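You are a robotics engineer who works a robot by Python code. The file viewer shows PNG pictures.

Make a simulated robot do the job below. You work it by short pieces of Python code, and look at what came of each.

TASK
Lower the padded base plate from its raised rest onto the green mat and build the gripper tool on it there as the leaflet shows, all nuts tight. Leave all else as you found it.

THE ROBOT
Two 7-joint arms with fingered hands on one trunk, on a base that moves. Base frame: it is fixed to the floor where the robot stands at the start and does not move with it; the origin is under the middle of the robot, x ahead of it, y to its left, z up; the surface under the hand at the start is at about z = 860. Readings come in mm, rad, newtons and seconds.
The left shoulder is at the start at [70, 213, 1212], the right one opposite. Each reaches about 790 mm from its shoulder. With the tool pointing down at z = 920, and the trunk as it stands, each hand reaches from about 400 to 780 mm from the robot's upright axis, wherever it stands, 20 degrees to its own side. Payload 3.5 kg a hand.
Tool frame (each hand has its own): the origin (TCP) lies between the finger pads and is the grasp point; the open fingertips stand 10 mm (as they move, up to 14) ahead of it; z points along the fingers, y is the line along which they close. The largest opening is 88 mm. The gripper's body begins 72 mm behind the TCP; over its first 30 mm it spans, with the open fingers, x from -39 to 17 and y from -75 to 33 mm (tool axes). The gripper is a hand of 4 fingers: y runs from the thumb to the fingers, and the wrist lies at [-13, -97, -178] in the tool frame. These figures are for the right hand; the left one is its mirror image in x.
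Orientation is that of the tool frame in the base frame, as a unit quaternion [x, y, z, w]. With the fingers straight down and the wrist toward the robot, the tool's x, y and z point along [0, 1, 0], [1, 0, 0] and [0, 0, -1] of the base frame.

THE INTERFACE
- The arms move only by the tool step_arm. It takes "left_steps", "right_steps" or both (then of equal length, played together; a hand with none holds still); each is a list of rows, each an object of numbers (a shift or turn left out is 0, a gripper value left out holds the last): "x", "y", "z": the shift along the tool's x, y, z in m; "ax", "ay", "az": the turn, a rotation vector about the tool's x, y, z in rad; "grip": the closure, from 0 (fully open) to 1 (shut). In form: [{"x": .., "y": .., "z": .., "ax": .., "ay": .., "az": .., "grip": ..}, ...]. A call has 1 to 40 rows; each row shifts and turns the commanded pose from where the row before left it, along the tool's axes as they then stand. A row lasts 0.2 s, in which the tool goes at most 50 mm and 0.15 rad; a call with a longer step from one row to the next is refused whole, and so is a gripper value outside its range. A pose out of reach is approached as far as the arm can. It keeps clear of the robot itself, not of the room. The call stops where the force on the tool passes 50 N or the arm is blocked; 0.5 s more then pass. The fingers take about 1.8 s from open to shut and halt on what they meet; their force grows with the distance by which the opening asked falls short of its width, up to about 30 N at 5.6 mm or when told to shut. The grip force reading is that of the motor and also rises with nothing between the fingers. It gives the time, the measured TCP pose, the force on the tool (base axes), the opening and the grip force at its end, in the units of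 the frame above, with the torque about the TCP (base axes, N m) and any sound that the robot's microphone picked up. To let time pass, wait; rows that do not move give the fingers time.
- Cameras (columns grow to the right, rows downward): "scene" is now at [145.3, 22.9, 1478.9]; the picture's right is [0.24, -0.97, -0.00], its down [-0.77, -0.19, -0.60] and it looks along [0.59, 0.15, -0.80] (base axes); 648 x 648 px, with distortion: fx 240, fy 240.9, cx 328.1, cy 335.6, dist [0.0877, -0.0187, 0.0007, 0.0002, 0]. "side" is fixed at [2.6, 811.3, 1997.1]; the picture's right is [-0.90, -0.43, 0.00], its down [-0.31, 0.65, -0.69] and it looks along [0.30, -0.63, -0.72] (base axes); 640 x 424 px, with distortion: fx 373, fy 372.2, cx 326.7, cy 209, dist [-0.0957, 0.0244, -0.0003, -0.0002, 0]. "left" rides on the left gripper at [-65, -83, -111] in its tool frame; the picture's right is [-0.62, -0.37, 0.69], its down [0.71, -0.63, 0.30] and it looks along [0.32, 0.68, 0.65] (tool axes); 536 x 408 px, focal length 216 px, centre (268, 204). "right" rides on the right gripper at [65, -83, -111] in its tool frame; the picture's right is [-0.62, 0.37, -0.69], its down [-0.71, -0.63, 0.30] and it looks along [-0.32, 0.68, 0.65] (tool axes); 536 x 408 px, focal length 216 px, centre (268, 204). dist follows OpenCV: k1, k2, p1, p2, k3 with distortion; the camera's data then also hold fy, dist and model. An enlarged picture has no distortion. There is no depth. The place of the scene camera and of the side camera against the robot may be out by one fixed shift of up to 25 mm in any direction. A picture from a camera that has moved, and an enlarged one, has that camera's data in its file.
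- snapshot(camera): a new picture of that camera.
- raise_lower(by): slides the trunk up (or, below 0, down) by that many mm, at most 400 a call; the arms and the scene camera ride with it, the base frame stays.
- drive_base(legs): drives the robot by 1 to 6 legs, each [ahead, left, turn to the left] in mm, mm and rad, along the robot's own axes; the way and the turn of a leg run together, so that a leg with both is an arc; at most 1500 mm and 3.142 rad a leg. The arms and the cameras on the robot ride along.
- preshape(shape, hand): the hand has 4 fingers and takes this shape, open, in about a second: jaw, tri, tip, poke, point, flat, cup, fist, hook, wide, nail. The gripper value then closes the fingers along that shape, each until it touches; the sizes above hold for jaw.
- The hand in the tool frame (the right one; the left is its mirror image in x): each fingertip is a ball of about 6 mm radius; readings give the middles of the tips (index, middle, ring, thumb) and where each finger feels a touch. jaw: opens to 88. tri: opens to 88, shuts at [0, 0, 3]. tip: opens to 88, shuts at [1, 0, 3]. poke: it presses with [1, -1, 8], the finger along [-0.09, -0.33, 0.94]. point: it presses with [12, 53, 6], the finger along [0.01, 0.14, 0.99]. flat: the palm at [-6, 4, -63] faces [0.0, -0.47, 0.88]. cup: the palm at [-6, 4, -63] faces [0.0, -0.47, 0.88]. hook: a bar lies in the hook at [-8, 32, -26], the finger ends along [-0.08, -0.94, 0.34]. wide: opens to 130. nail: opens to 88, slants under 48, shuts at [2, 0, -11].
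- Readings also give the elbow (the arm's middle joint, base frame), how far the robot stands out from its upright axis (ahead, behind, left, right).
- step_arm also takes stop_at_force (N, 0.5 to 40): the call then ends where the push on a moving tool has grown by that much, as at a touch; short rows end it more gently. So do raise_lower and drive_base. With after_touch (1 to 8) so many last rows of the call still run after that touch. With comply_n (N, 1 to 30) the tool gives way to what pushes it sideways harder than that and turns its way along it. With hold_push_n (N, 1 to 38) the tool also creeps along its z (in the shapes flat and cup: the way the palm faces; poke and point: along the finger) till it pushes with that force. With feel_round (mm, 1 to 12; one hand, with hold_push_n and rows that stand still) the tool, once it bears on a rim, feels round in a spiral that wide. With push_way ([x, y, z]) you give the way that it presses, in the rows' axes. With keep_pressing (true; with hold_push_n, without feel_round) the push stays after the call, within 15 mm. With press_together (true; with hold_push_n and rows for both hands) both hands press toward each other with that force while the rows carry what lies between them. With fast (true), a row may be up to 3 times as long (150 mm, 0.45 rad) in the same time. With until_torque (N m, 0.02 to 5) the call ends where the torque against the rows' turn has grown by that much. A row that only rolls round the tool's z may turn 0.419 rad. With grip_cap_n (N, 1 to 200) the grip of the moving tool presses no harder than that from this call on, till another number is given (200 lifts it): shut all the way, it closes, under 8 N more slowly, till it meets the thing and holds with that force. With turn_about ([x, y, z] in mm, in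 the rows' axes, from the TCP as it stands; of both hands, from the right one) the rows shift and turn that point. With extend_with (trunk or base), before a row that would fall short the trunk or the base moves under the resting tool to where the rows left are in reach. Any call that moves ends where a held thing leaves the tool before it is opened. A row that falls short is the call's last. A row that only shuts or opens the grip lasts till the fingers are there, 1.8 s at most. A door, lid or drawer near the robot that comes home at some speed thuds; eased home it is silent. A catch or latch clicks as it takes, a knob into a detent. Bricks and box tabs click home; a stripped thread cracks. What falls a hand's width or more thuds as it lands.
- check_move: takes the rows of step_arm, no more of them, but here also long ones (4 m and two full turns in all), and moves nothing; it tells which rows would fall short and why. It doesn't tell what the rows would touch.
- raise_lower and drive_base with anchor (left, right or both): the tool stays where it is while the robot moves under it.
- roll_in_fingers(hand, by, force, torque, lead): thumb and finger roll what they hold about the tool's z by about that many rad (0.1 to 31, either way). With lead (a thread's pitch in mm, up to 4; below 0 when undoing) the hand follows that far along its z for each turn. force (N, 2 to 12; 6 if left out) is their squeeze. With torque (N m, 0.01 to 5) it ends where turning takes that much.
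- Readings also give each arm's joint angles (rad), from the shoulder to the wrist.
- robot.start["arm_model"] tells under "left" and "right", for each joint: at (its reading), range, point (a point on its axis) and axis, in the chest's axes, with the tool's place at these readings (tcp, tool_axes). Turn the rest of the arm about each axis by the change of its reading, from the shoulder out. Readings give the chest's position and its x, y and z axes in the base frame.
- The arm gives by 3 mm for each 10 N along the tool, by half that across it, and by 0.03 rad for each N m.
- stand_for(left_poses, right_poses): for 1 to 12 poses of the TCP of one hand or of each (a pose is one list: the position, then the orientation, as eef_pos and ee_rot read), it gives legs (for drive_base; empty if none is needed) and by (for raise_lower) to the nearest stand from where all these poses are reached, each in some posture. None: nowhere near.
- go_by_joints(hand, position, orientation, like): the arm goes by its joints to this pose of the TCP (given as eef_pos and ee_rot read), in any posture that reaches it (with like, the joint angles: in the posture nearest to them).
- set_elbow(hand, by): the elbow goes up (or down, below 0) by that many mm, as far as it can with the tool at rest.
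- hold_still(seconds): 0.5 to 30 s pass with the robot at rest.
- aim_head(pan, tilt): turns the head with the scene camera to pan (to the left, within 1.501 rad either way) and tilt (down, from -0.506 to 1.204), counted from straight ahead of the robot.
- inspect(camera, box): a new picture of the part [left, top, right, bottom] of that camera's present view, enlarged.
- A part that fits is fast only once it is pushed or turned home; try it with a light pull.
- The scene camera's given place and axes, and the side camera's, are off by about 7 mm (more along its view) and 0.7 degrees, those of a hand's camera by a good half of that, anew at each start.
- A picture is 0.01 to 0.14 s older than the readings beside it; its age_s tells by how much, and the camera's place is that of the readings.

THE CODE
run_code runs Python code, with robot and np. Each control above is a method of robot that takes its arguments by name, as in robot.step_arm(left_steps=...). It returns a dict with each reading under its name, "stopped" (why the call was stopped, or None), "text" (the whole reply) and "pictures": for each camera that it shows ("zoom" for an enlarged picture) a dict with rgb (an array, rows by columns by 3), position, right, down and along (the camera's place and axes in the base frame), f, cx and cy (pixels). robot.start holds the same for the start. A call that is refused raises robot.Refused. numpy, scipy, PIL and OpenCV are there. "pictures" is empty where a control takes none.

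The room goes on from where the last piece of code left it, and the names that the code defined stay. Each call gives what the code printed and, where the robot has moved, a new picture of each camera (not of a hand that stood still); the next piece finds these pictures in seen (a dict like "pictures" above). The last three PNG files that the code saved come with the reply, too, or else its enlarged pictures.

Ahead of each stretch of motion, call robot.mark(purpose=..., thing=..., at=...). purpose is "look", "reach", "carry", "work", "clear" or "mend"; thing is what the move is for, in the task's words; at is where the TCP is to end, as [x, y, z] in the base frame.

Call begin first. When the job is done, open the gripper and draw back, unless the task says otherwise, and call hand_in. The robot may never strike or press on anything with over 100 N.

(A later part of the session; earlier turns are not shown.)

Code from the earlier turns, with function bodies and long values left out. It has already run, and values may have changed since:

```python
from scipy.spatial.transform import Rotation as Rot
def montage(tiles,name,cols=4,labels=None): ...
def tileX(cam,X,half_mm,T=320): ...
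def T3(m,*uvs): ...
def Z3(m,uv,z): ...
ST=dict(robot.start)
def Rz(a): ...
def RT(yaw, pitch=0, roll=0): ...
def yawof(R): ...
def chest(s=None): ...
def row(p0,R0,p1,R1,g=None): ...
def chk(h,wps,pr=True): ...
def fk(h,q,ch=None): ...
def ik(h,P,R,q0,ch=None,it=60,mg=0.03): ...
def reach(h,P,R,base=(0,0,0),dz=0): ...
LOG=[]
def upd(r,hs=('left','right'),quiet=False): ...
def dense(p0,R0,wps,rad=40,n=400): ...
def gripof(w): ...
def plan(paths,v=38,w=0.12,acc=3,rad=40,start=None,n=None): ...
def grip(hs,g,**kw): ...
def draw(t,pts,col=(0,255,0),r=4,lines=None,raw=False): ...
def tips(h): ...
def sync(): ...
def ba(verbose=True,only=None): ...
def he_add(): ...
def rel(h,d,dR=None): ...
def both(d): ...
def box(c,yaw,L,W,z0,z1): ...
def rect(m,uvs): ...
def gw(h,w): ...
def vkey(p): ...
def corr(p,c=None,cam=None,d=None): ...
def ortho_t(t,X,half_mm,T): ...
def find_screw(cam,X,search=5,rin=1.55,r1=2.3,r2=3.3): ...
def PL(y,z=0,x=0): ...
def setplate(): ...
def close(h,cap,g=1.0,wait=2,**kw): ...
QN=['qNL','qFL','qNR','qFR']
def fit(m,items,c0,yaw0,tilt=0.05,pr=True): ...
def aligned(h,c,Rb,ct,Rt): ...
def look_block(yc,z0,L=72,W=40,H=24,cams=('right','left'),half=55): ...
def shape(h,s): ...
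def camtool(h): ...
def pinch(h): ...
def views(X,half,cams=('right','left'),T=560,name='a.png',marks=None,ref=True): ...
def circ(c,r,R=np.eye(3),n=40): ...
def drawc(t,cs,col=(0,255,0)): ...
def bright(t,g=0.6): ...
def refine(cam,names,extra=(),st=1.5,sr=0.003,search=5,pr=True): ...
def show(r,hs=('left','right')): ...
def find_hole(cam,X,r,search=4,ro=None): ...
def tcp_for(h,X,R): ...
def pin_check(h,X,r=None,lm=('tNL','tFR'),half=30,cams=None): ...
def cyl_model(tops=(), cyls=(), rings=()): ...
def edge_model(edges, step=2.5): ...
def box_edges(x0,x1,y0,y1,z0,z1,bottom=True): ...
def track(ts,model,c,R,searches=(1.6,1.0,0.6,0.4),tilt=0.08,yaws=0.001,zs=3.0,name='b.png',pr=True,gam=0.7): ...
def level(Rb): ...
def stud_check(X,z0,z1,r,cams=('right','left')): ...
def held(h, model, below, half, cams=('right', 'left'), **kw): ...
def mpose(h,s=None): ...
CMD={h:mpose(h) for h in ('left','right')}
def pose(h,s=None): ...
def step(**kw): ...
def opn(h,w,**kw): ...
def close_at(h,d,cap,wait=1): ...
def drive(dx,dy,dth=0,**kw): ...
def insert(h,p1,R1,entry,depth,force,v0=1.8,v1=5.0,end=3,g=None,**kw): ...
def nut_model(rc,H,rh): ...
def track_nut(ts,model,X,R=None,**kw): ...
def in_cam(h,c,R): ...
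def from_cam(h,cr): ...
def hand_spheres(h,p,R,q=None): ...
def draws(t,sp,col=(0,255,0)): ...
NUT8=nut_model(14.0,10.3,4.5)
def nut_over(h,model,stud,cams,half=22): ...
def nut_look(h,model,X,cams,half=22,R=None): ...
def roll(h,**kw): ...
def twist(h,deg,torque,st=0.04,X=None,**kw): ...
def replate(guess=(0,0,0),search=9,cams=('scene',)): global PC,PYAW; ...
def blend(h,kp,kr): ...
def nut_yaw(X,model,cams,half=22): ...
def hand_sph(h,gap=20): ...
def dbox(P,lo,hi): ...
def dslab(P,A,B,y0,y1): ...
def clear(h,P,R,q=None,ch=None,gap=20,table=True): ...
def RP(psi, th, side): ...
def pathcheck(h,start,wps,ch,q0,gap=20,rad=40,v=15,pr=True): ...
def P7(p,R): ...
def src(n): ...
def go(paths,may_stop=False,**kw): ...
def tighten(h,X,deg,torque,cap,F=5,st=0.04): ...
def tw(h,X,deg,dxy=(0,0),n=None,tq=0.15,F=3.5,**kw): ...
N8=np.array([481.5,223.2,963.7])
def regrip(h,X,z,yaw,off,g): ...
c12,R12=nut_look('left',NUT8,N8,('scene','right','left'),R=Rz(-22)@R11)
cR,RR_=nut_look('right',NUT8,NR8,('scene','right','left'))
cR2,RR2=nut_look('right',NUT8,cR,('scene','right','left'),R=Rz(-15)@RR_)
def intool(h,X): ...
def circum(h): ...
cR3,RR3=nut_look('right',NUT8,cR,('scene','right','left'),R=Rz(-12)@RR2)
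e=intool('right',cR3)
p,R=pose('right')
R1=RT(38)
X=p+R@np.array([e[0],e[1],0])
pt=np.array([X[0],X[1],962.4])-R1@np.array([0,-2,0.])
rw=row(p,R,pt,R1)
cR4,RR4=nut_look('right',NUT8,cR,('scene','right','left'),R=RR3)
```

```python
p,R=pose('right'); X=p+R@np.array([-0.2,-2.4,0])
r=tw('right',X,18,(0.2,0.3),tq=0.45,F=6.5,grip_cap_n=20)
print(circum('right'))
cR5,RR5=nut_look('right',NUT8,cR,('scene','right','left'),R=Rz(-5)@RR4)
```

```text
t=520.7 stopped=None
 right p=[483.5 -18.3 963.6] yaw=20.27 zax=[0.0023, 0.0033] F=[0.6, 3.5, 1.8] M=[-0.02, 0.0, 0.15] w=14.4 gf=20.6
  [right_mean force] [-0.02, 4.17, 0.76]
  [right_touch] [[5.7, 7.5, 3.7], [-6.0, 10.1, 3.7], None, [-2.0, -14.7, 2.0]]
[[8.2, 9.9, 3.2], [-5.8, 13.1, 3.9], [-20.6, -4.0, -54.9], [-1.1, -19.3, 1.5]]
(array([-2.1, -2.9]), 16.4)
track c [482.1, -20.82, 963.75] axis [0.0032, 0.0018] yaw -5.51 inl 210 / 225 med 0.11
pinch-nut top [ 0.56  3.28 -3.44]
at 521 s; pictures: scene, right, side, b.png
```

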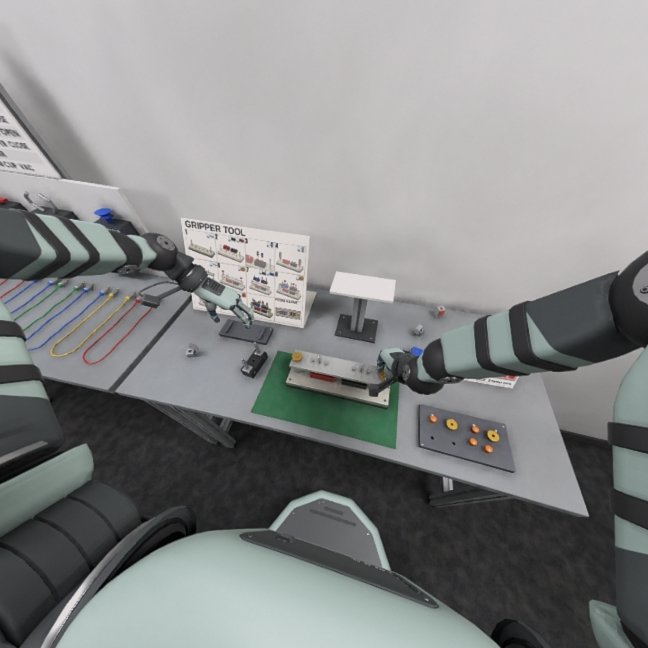

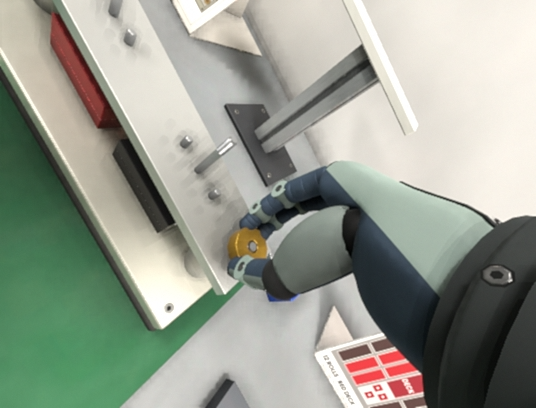

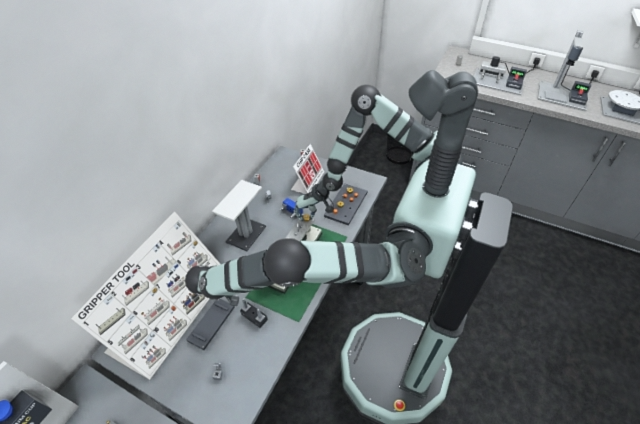

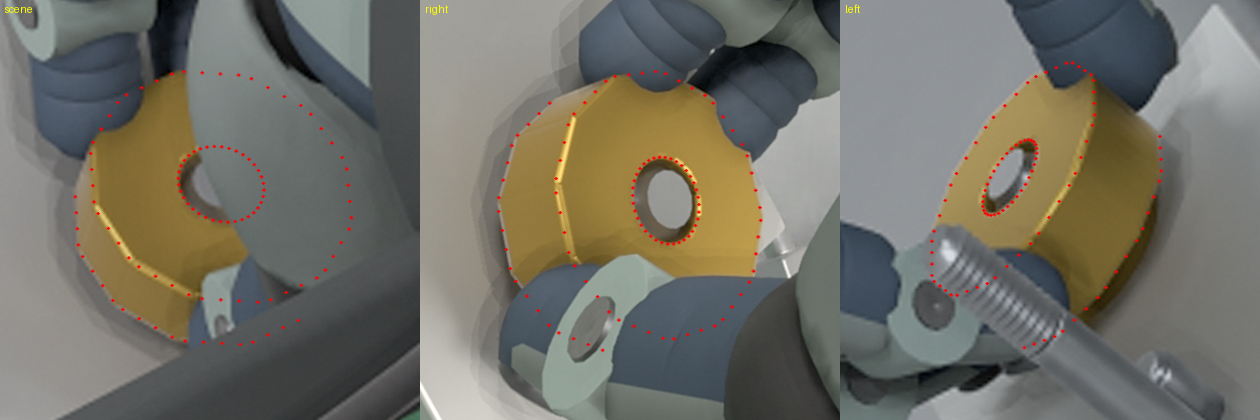

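```python
p,R=pose('right'); X=p+R@np.array([-0.5,-2.4,0])
d=R@np.array([-0.8,0,0])
r=tw('right',X,18,d[:2],tq=0.3,F=4)
print(circum('right'))
cR6,RR6=nut_look('right',NUT8,cR,('right','left'),R=Rz(-5)@RR5)
```

```text
t=522.7 stopped=stopped in row 7 (right hand): the force on the tool changed by as much as was asked; the commanded pose now lies on the row's line, as far along as the tool got
 right p=[485.7 -24.  963.3] yaw=8.03 zax=[0.0089, -0.005] F=[1.3, -2.1, -0.5] M=[0.01, -0.05, 0.07] w=15.6 gf=20.0
  [right_touch] [[7.8, 10.0, 2.5], [-3.2, 8.7, 6.6], None, [0.4, -14.5, 2.0]]
[[8.5, 12.5, 2.4], [-5.4, 11.9, 3.5], [-20.6, -4.0, -54.9], [0.3, -18.9, 1.8]]
(array([ 2.2, -2.6]), 16.4)
track c [482.07, -20.77, 963.85] axis [-0.0032, 0.0022] yaw -6.60 inl 167 / 179 med 0.12
pinch-nut top [ 2.42 -1.9  -3.67]
at 523 s; pictures: scene, right, side, b.png
```

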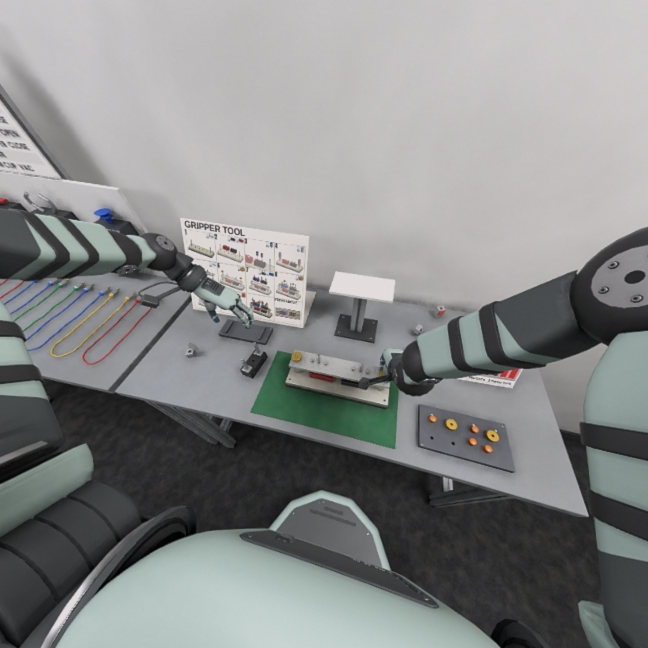

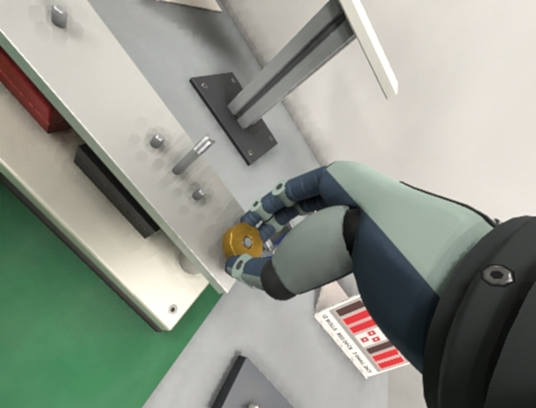

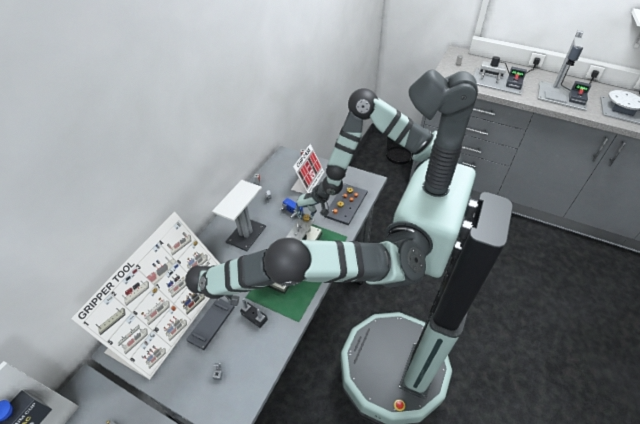

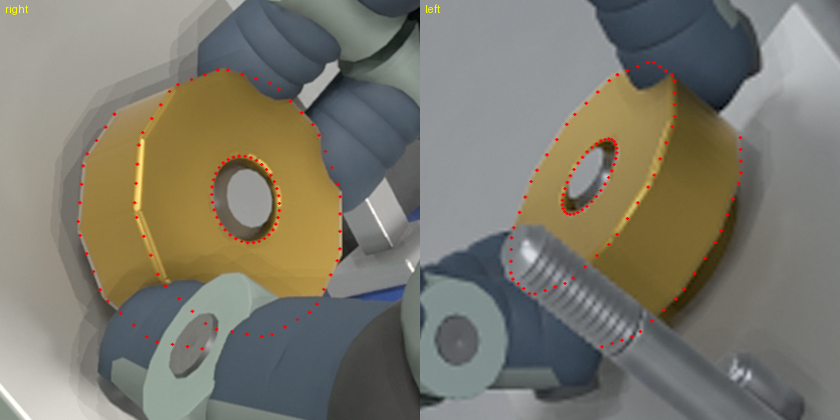

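```python
import io,contextlib
def quiet(f,*a,**k):
    with contextlib.redirect_stdout(io.StringIO()): return f(*a,**k)
def strokes(h,total,each=6,target=0.38,Fmax=6.5,gain=0.35,cap=None):
    done=0
    while done<total-1e-6:
        p,R=pose(h); cc,_=circum(h); X=p+R@np.array([0,cc[1],0])
        kw={} if cap is None else dict(grip_cap_n=cap)
        rows=[];pp,RR=p,R
        d=R@np.array([np.clip(gain*cc[0],-0.7,0.7),0,0])
        for k in (1,2,3):
            D=Rz(-each*k/3); q,Q_=X+D@(p-X)+d*k/3,D@R; rows.append(row(pp,RR,q,Q_)); pp,RR=q,Q_
        keep=CMD[h]; r=step(**{h+'_steps':rows},**kw); upd(r,(h,),quiet=True); CMD[h]=(pp,RR)
        done+=each; F=np.array(r[h+'_ft_force']); M=r[h+'_moment'][2]
        print('t',r['time'],'yaw %.1f'%yawof(mpose(h)[1]),'F',F,'Mz',M,'gf',r[h+'_gripper_force'],circum(h),r['stopped'],r.get('heard'))
        if r['stopped'] or np.hypot(F[0],F[1])>Fmax or M>=target: break
    return r
print(pose('right')[0],mpose('right')[0])
r=strokes('right',30)
cR7,RR7=nut_look('right',NUT8,cR,('right','left'),R=RR6)
```

```text
[485.7 -24.  963.3] [485.7 -24.  963.3]
t 523.6 yaw 2.1 F [ 0.1 -1.9  0.3] Mz 0.15 gf 20.1 (array([ 1.6, -2.9]), 16.5) None None
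t 524.5 yaw -3.4 F [-0.4 -2.8  0.2] Mz 0.22 gf 20.2 (array([ 0.7, -3.2]), 16.8) None None
t 525.4 yaw -9.5 F [-0.1 -2.6  0. ] Mz 0.3 gf 20.0 (array([ 0.7, -3.2]), 16.8) None None
t 526.3 yaw -15.7 F [-0.6 -7.3  1.2] Mz 0.3 gf 19.8 (array([ 0.2, -3.4]), 16.6) None None
track c [482.09, -20.93, 963.71] axis [0.0114, -0.0007] yaw -12.40 inl 171 / 186 med 0.11
pinch-nut top [ 1.76 -2.82 -3.28]
at 526 s; pictures: scene, right, side, b.png
```

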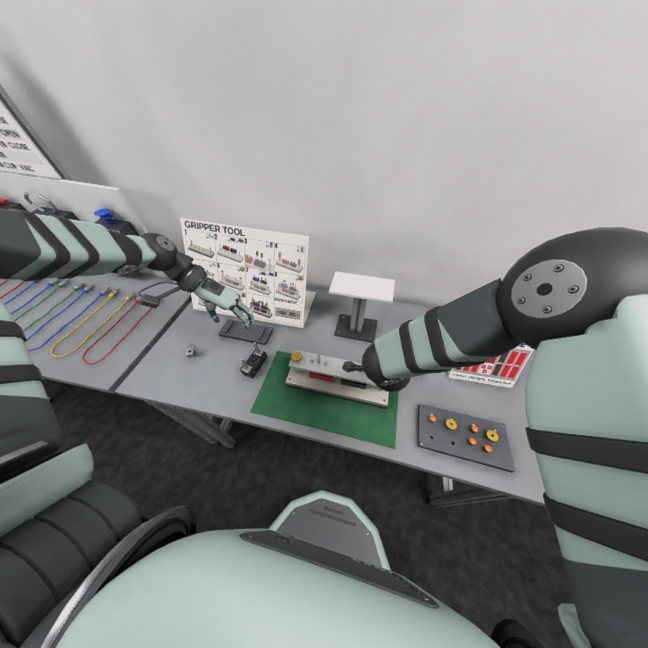

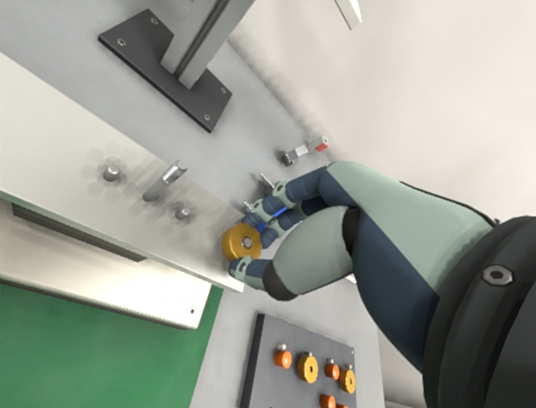

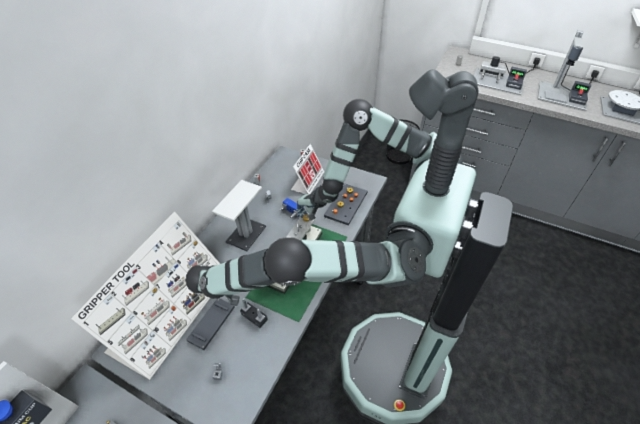

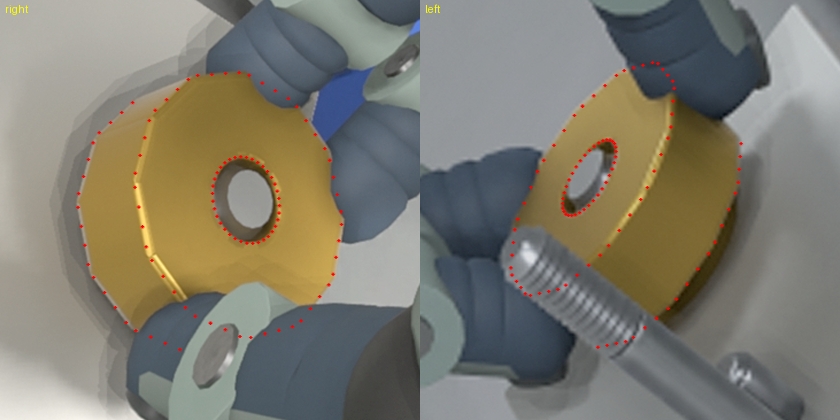

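```python
def strokes(h,total,each=6,target=0.38,Fmax=7.5,gain=0.2,kf=0.16,cap=None):
    done=0
    while done<total-1e-6:
        p,R=pose(h); cc,_=circum(h); X=p+R@np.array([0,cc[1],0])
        kw={} if cap is None else dict(grip_cap_n=cap)
        rows=[];pp,RR=p,R
        F=np.array(ST[h+'_ft_force']); F[2]=0; f=np.linalg.norm(F)
        d=R@np.array([np.clip(gain*cc[0],-0.6,0.6),0,0])+(kf*F*(f-1.5)/f if f>1.5 else 0)
        for k in (1,2,3):
            D=Rz(-each*k/3); q,Q_=X+D@(p-X)+d*k/3,D@R; rows.append(row(pp,RR,q,Q_)); pp,RR=q,Q_
        r=step(**{h+'_steps':rows},**kw); upd(r,(h,),quiet=True); CMD[h]=(pp,RR)
        done+=each; F=np.array(r[h+'_ft_force']); M=r[h+'_moment'][2]
        print('t',r['time'],'yaw %.1f'%yawof(mpose(h)[1]),'F',F,'Mz',M,'gf',r[h+'_gripper_force'],circum(h),r['stopped'],r.get('heard'))
        if r['stopped'] or np.hypot(F[0],F[1])>Fmax or M>=target: break
    return r
print(chk('right',[rel('right',(0,0,0),Rz(-24))],pr=False)['text'][:200])
r=strokes('right',24,target=0.39)
cR8,RR8=nut_look('right',NUT8,cR,('right','left'),R=Rz(-14)@RR7)
```

```text
every row is in reach
right fingertips at the last pose, as now bent (base frame): [[498.0, -26.0, 959.0], [487.0, -37.0, 961.0], [468.0, -37.0, 1018.0], [469.0, -13.0, 961.0]]
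t 527.3 yaw -21.6 F [-4.8 -7.9  0. ] Mz 0.24 gf 19.7 (array([ 4.6, -2.5]), 15.8) None None
track c [482.23, -21.01, 963.68] axis [-0.0054, -0.0035] yaw -27.27 inl 164 / 185 med 0.15
pinch-nut top [ 0.79 -4.46 -3.31]
at 527 s; pictures: scene, right, side, b.png
```

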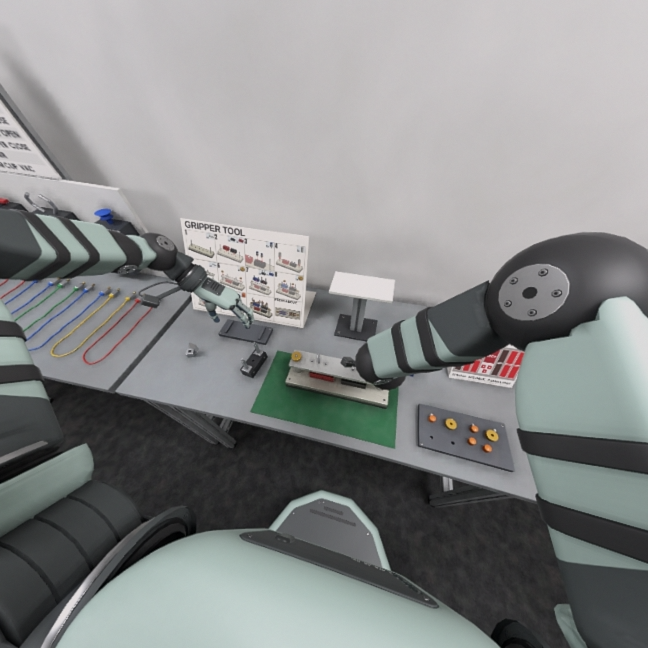

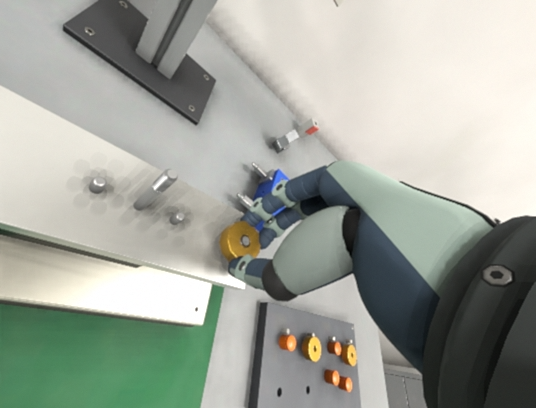

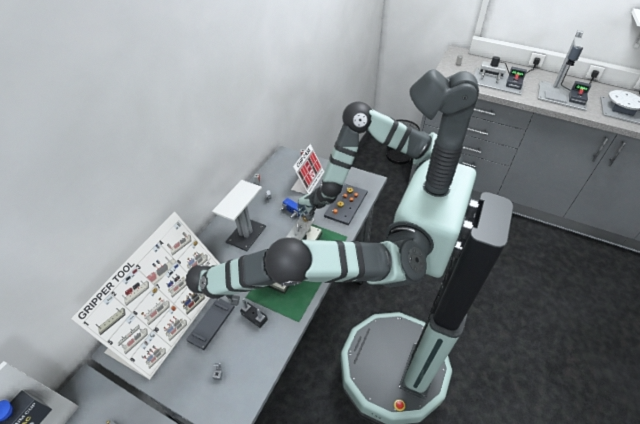

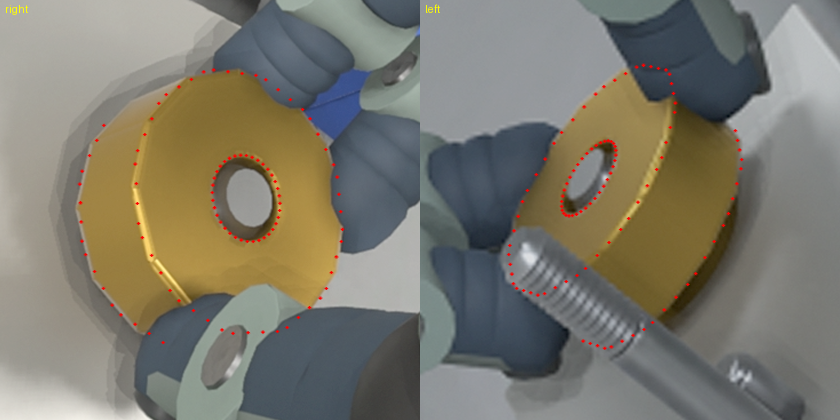

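```python
robot.mark(purpose='clear',thing='right big nut',at=[485,-24,963])
opn('right',44); blend('right',1,1)
sync()
for c_ in ('scene','left','right'): refine(c_,QN+['fNL','fNR','fFR','fFL','tNL'])
X=np.array([612,-110,885.])
montage([tileX(c_,X,70,560) for c_ in ('side','left')],'a.png',cols=2)
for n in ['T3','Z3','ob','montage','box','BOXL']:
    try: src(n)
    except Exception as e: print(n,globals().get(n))
```

```text
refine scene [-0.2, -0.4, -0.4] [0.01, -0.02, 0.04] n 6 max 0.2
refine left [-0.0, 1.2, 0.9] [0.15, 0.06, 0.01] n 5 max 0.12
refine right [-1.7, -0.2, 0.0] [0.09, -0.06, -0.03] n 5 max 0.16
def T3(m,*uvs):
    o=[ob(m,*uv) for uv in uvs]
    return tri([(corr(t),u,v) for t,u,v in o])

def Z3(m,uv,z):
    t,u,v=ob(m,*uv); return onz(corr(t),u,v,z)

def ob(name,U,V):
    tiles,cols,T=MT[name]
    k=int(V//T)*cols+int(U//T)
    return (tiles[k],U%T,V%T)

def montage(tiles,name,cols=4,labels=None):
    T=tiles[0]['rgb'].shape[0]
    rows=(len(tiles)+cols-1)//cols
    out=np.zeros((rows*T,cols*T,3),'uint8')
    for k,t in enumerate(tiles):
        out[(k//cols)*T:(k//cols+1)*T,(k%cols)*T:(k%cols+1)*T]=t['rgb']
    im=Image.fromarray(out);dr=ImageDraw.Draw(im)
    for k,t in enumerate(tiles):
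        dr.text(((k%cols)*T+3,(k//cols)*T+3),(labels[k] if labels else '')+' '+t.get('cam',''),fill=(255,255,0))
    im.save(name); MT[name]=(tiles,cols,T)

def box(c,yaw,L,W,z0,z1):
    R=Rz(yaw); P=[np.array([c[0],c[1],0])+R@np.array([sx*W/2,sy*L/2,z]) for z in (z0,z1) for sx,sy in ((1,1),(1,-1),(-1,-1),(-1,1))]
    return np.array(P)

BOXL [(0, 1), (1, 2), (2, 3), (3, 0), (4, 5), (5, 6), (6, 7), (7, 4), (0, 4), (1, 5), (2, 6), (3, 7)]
at 529 s; pictures: scene, right, side, a.png
```

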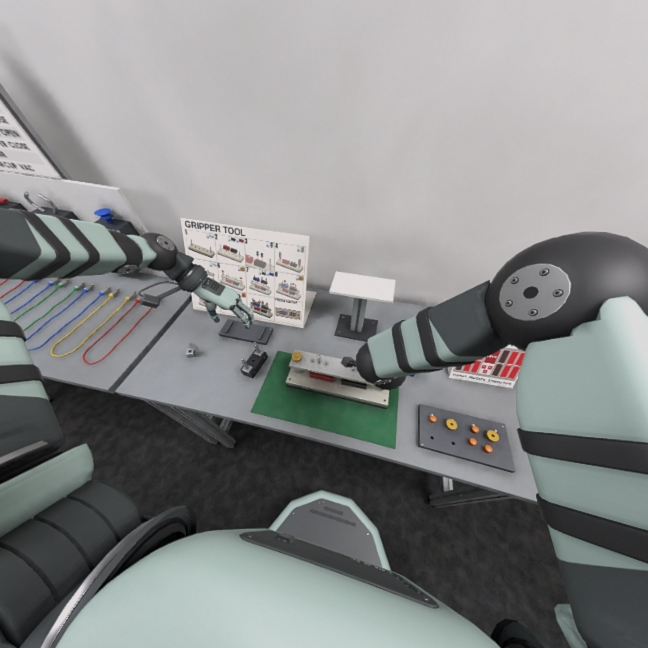

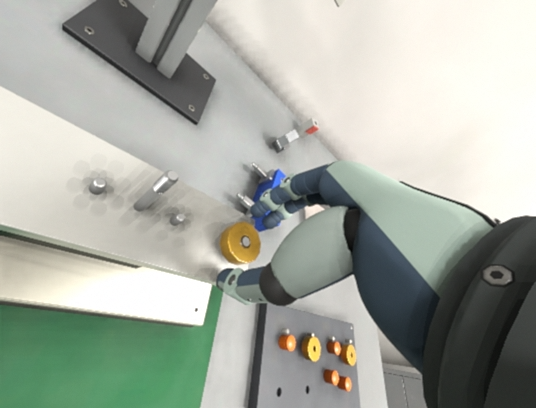

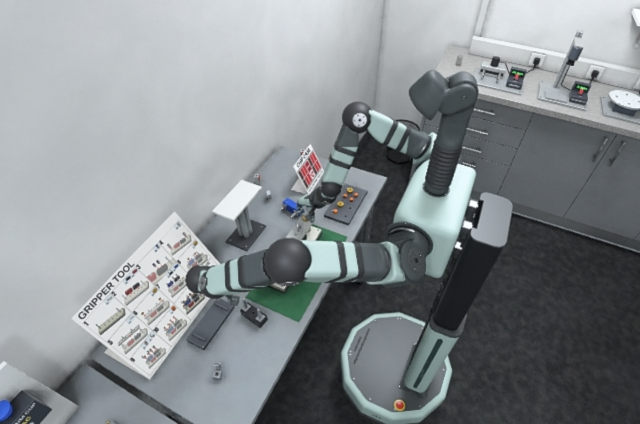

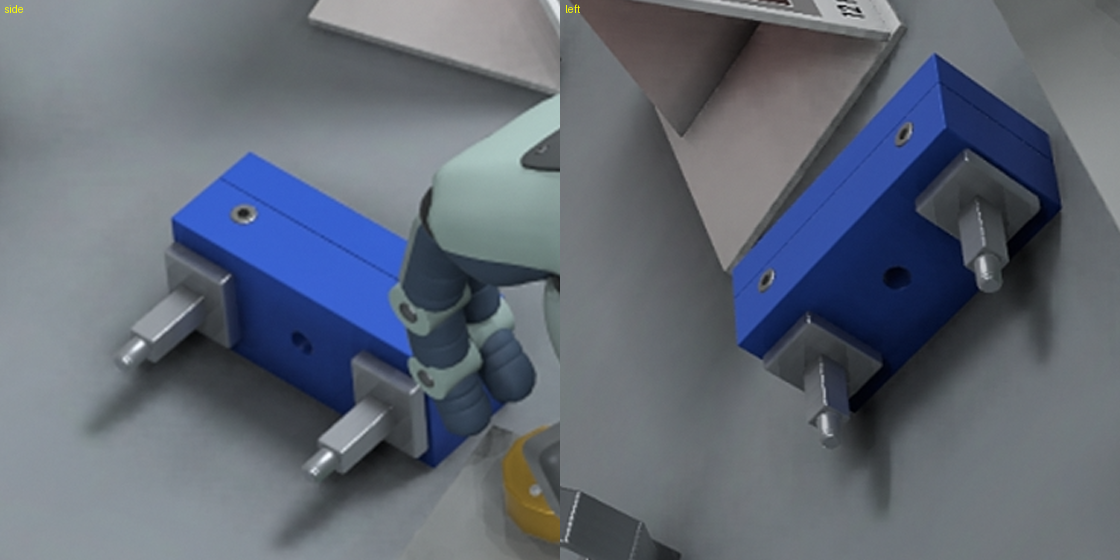

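```python
for n,a,b in [('hole',(300,343),(896,277)),('fartip',(126,357),(829,440)),('neartip',(313,469),(989,283)),('top far up',(172,218),(739,345)),('bot far up',(249,152),(733,268)),('top near low',(433,466),(1061,209))]:
    print(n,T3('a.png',a,b))
for n,b in [('top near up',(945,128)),('bot near up',(935,54)),('top far up',(739,345)),('bot far up',(733,268))]:
    print(n,Z3('a.png',b,860.7+38))
print(Z3('a.png',(1061,209),860.7),Z3('a.png',(1048,133),860.7))
```

```text
hole (array([599.17, -96.87, 880.19]), [0.1, 0.1])
fartip (array([637.86, -76.31, 877.59]), [0.2, 0.2])
neartip (array([576.83, -62.99, 877.68]), [0.1, 0.1])
top far up (array([ 640.18, -107.15,  897.49]), [0.0, 0.0])
bot far up (array([ 633.46, -134.86,  898.59]), [0.3, 0.3])
top near low (array([559.25, -90.18, 859.95]), [0.1, 0.1])
top near up [558.25 -87.63 898.7 ]
bot near up [ 551.92 -115.77  898.7 ]
top far up [ 639.12 -104.59  898.7 ]
bot far up [ 633.05 -134.43  898.7 ]
[558.74 -88.72 860.7 ] [ 552.14 -118.03  860.7 ]
at 529 s; pictures: none, as the robot has not moved
```

```python
cR8,RR8=nut_look('right',NUT8,cR,('right','left'),R=RR7)
ny=np.degrees(np.arctan2(RR8[1,0],RR8[0,0])); print(ny)
e=intool('right',cR8); print('nut in tool',e,pose('right')[0])
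p,R=pose('right'); R1=RT(ny+30+1)
X=p+R@np.array([e[0],e[1],0]); pt=np.array([X[0],X[1],962.6])-R1@np.array([-0.3,-2.4,0.])
robot.mark(purpose='work',thing='tighten the right big nut',at=pt.tolist())
go({'right':[(pt,R1,gw('right',38),0)]},w=0.14,v=10,acc=2)
sync(); refine('right',QN+['fNL','fNR','fFR','fFL','tNL']); e=intool('right',cR8); print('nut in tool',e)
p,R=pose('right'); d=R@np.array([e[0]+0.3,e[1]+2.4,0]); d[2]=962.6-p[2]
rw=row(p,R,p+d,R)
upd(step(right_steps=[rw,{'x':0},{'grip':1.0},{'x':0},{'x':0}],grip_cap_n=11),('right',))
print(pose('right')[0],ST['right_fingertips'],circum('right'))
cR9,RR9=nut_look('right',NUT8,cR,('right','left'),R=RR8); print(intool('right',cR9))
```

```text
track c [482.18, -20.87, 963.76] axis [0.0093, 0.0008] yaw -13.25 inl 194 / 208 med 0.08
pinch-nut top [ 1.3  -4.38 -3.42]
-13.253849875416009
nut in tool [ 4.84 -3.71 -0.77] [484.  -27.5 963.2]
t=531.1 stopped=None
 right p=[484.3 -17.7 962.6] yaw=17.50 zax=[0.0008, 0.0044] F=[-0.4, 0.0, -0.9] M=[-0.01, -0.02, 0.02] w=37.8 gf=0.1
refine right [-0.9, -0.9, 0.1] [-0.03, 0.12, 0.05] n 5 max 0.09
nut in tool [-2.92 -4.91 -1.34]
t=534.0 stopped=None
 right p=[483.9 -19.7 961.4] yaw=17.50 zax=[-0.0009, 0.0056] F=[-0.1, 2.2, 0.1] M=[0.01, 0.01, 0.02] w=19.6 gf=10.3
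  [right_mean force] [0.02, 0.68, 0.05]
  [right_touch] [[5.3, 10.1, 2.7], [-6.9, 9.7, 3.1], None, [-0.8, -15.1, 2.2]]
[483.3  -20.33 962.  ] [[6.9, 13.0, 3.1], [-7.3, 13.6, 3.4], [-21.0, -6.0, -54.3], [0.5, -19.8, 1.4]] (array([-0.9, -2.5]), 17.3)
track c [482.19, -20.82, 963.73] axis [0.0001, 0.0016] yaw -13.37 inl 174 / 184 med 0.11
pinch-nut top [ 1.04  2.03 -4.24]
[-0.31 -2.5  -1.54]
at 534 s; pictures: scene, right, side, b.png
```

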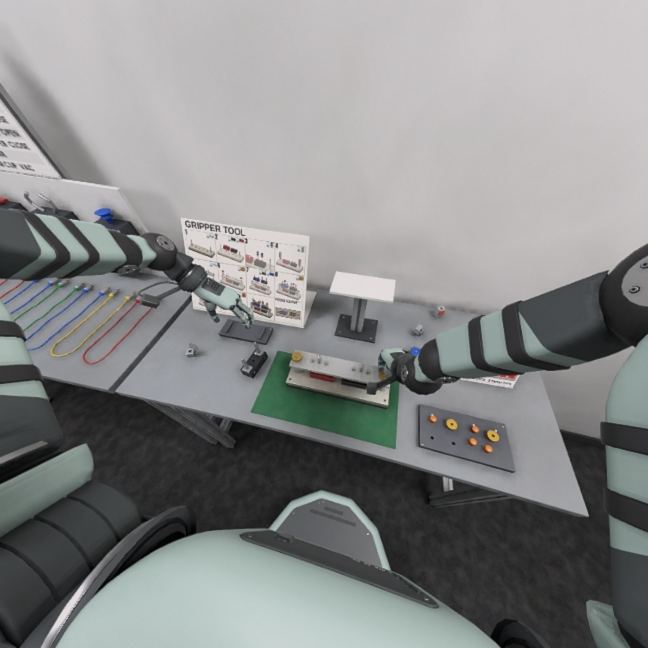

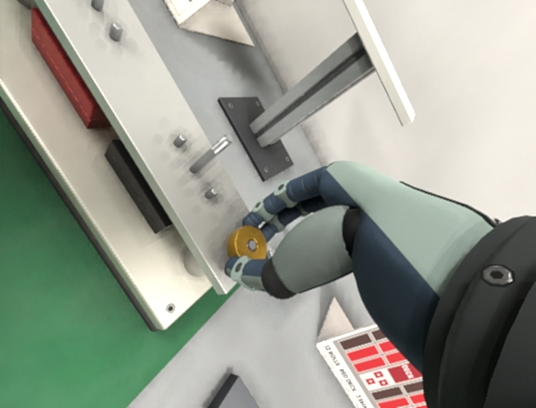

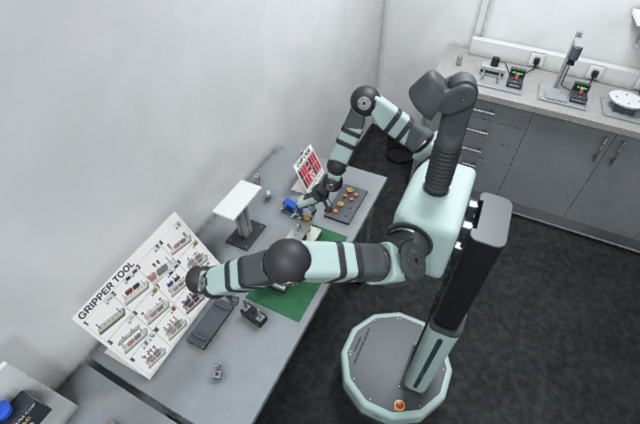

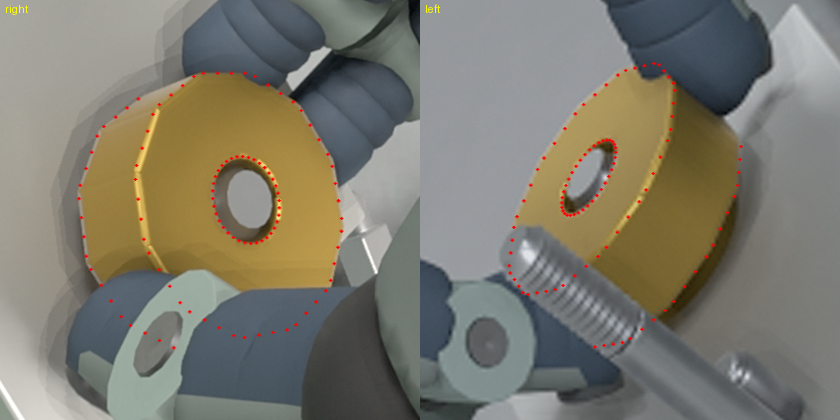

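```python
r=strokes('right',48,each=8,target=0.385,Fmax=7.0,gain=0.3,kf=0,cap=21)
cR10,RR10=nut_look('right',NUT8,cR,('right','left'),R=Rz(-10)@RR9)
```

```text
t 535.1 yaw 9.7 F [-1.2  4.5  0.5] Mz 0.07 gf 21.5 (array([-3.4, -1.9]), 17.1) None None
t 536.0 yaw 1.8 F [-2.3  4.5  0. ] Mz 0.12 gf 20.6 (array([-0.8, -2. ]), 16.4) None None
t 537.2 yaw -6.0 F [ 1.1  1.4 -0.4] Mz 0.12 gf 20.7 (array([ 1.8, -2.9]), 16.6) None None
t 538.3 yaw -14.4 F [-0.2 -3.5  0. ] Mz 0.27 gf 20.3 (array([ 2.2, -2.6]), 16.1) None None
t 539.4 yaw -22.3 F [-1.5 -4.6 -0.1] Mz 0.32 gf 21.0 (array([ 1.8, -3.4]), 16.5) None None
t 540.4 yaw -30.3 F [-3.9 -8.8  0.8] Mz 0.27 gf 21.6 (array([ 4.2, -3.1]), 16.4) None None
track c [482.07, -20.83, 963.8] axis [-0.0139, 0.0043] yaw -20.20 inl 167 / 182 med 0.12
pinch-nut top [ 0.23 -4.57 -3.94]
at 540 s; pictures: scene, right, side, b.png
```

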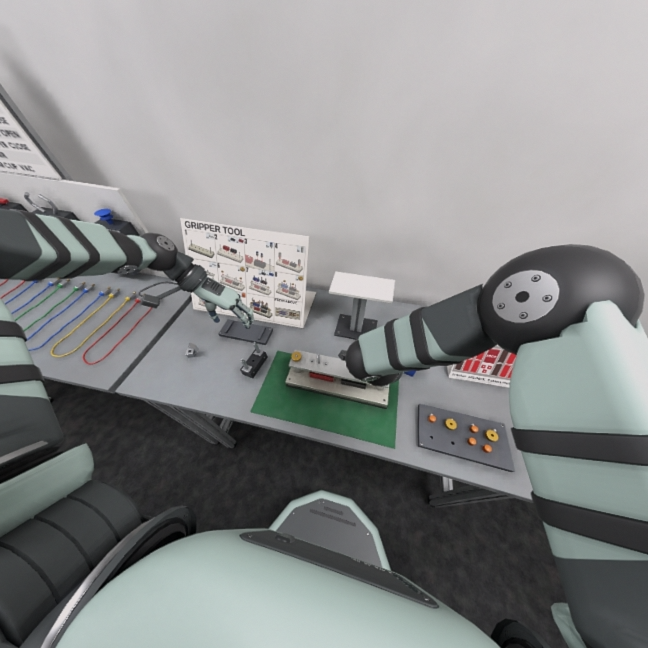

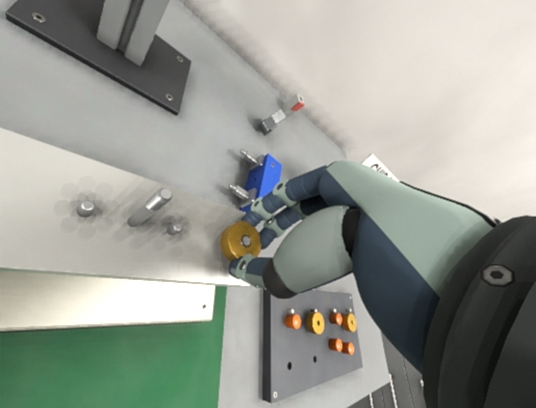

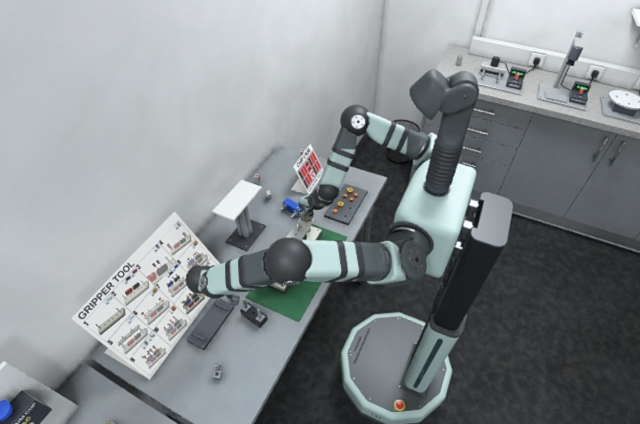

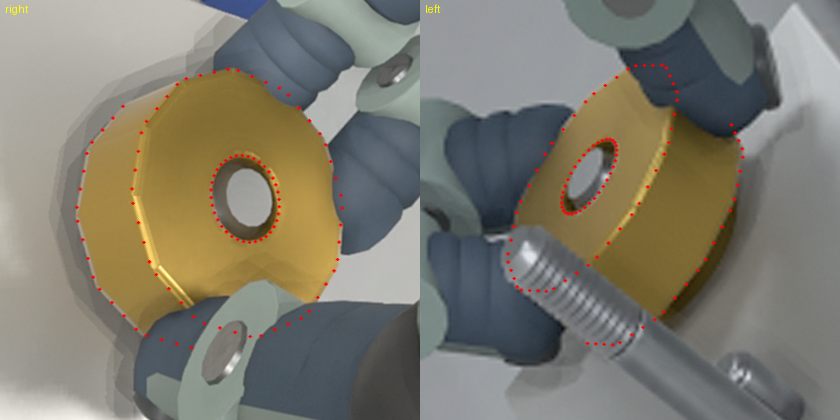

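```python
robot.mark(purpose='clear',thing='right big nut',at=[520,-50,1010])
opn('right',46); blend('right',1,1)
print('foot corner',T3('a.png',(310,22),(727,270)) if False else '')
ub=np.array([0.206,0.9785,0]); lb=np.array([0.9785,-0.206,0]); TC=np.array([599.0,-96.5,879.7])
PP=TC+31*lb+16*ub; E=TC+31*lb-30*ub-[0,0,19]
def pivot(PP,E,lb,yaw,rollend=35,n=9,upto=90):
    W=[]
    for k in range(1,n+1):
        a=upto*k/n; D=Rot.from_rotvec(lb*np.radians(a)).as_matrix(); Rh=Rot.from_rotvec(lb*np.radians(rollend*a/90)).as_matrix()@RT(yaw)
        W.append((tcp_for('right',E+D@(PP-E),Rh),Rh,None,0))
    return W
R0=RT(-11.9); P0=tcp_for('right',PP,R0); W=pivot(PP,E,lb,-11.9); print(P0,W[-1][0],W[-1][1])
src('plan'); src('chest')
p,R=pose('right')
chk('right',[(p+[0,0,45],R),(P0+[0,0,70],R0),(P0,R0)]+W)
ch=chest(ST); q=np.array(ST['right_joint angles'])
q=pathcheck('right',(P0+[0,0,70],R0),[(P0,R0,None,0)]+W,ch,q,gap=12)
```

```text
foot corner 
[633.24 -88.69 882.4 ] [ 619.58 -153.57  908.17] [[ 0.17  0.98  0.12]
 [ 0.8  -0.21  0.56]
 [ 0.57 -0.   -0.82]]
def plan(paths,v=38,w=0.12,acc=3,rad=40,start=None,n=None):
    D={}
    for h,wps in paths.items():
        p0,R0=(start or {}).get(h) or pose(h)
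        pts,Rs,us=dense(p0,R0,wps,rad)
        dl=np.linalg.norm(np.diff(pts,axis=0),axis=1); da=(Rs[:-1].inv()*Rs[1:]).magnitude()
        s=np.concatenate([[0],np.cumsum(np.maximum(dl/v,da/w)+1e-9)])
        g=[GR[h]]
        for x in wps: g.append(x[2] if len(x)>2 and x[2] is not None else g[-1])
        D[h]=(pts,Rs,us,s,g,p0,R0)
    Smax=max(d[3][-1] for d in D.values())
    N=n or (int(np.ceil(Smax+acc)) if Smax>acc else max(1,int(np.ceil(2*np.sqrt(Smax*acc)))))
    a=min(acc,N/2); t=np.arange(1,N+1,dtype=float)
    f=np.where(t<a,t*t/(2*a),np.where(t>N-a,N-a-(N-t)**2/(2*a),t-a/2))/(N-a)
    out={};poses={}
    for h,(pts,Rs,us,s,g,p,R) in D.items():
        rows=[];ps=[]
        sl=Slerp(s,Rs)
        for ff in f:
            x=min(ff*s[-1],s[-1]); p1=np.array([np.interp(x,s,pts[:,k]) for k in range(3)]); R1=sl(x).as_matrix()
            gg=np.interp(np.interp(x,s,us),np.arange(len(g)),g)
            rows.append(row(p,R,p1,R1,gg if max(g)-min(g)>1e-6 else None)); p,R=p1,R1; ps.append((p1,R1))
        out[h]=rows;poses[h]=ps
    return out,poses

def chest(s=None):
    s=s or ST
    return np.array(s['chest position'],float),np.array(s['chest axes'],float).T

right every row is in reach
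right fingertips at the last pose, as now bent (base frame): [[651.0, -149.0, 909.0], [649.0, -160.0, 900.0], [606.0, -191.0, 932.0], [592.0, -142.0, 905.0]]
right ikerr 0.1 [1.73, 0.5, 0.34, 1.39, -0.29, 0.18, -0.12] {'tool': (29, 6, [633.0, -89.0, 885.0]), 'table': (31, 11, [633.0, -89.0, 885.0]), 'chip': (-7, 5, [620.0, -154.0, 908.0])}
at 543 s; pictures: scene, right, side
```

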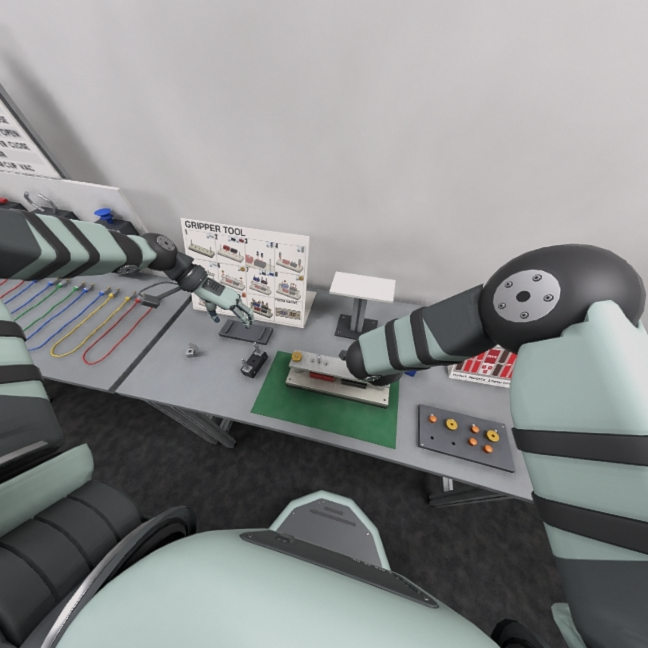

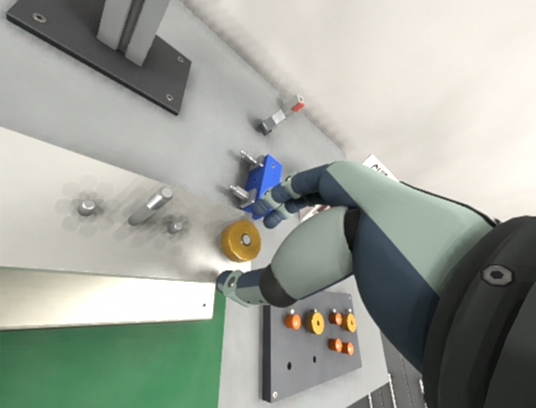

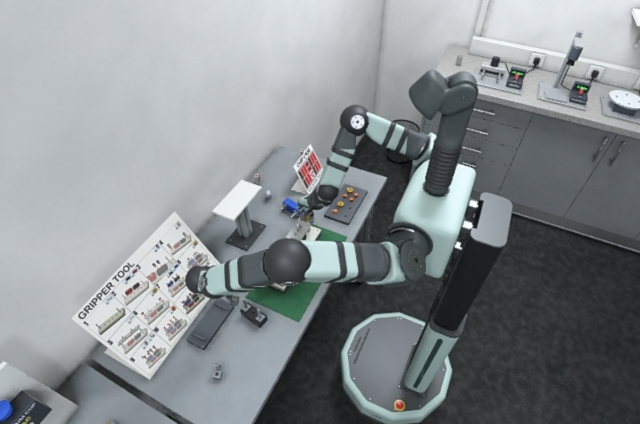

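```python
for re_ in (0,10,15):
    W=pivot(PP,E,lb,-11.9,rollend=re_)
    pathcheck('right',(P0+[0,0,70],R0),[(P0,R0,None,0)]+W,ch,np.array(ST['right_joint angles']),gap=12)
robot.mark(purpose='mend',thing='blue gripper body lying on its side: reach its far post',at=(P0+[0,0,45]).tolist())
p,R=pose('right')
wp=[(p+[0,0,50],R,None,25),(P0+[-40,0,110],R0,None,40),(P0+[0,0,50],R0,None,0)]
pathcheck('right',(p,R),wp,ch,np.array(ST['right_joint angles']),gap=30)
go({'right':wp},v=30)
shape('right','tip')
sync()
for c_ in ('left','right'): refine(c_,QN+['fNL','fNR','fFR','fFL','tNL'])
montage([tileX(c_,TC,60,420) for c_ in ('side','left','right')],'a.png',cols=3)
```

```text
right ikerr 0.1 [1.86, 0.12, 0.32, 1.4, 0.39, 0.2, 0.01] {'tool': (29, 6, [633.0, -89.0, 886.0]), 'table': (31, 11, [633.0, -89.0, 886.0]), 'chip': (26, 22, [620.0, -152.0, 909.0])}
right ikerr 0.1 [1.86, 0.25, 0.32, 1.44, 0.2, 0.24, -0.03] {'tool': (29, 6, [633.0, -89.0, 886.0]), 'table': (31, 11, [633.0, -89.0, 886.0]), 'chip': (15, 5, [620.0, -153.0, 909.0])}
right ikerr 0.1 [1.85, 0.31, 0.32, 1.45, 0.1, 0.24, -0.05] {'tool': (29, 6, [633.0, -89.0, 886.0]), 'table': (31, 11, [633.0, -89.0, 886.0]), 'chip': (9, 5, [620.0, -153.0, 909.0])}
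right ikerr 0.1 [1.86, 0.01, 0.44, 1.31, 0.53, 0.12, 0.06] {'tool': (-10, 14, [482.0, -27.0, 966.0])}
t=545.3 stopped=None
 right p=[635.4 -84.3 931.1] yaw=-12.09 zax=[0.0071, 0.0135] F=[0.0, 0.2, 0.2] M=[0.03, -0.02, -0.06] w=46.5 gf=0.1
t=546.2 stopped=None
 right p=[635.4 -84.2 931.4] yaw=-12.09 zax=[0.0071, 0.0135] F=[0.6, 0.1, 0.0] M=[0.0, -0.01, -0.02] w=84.2 gf=0.1
[[0.4, 45.8, 3.3], [-7.8, -3.0, -37.5], [-20.8, -5.9, -46.0], [0.5, -49.6, 0.9]]
refine left [-0.7, -1.1, 1.3] [0.21, 0.15, -0.03] n 5 max 1.18
refine right [-0.6, -0.3, 0.1] [-0.01, -0.01, 0.04] n 2 max 0.03
at 546 s; pictures: scene, right, side, a.png
```

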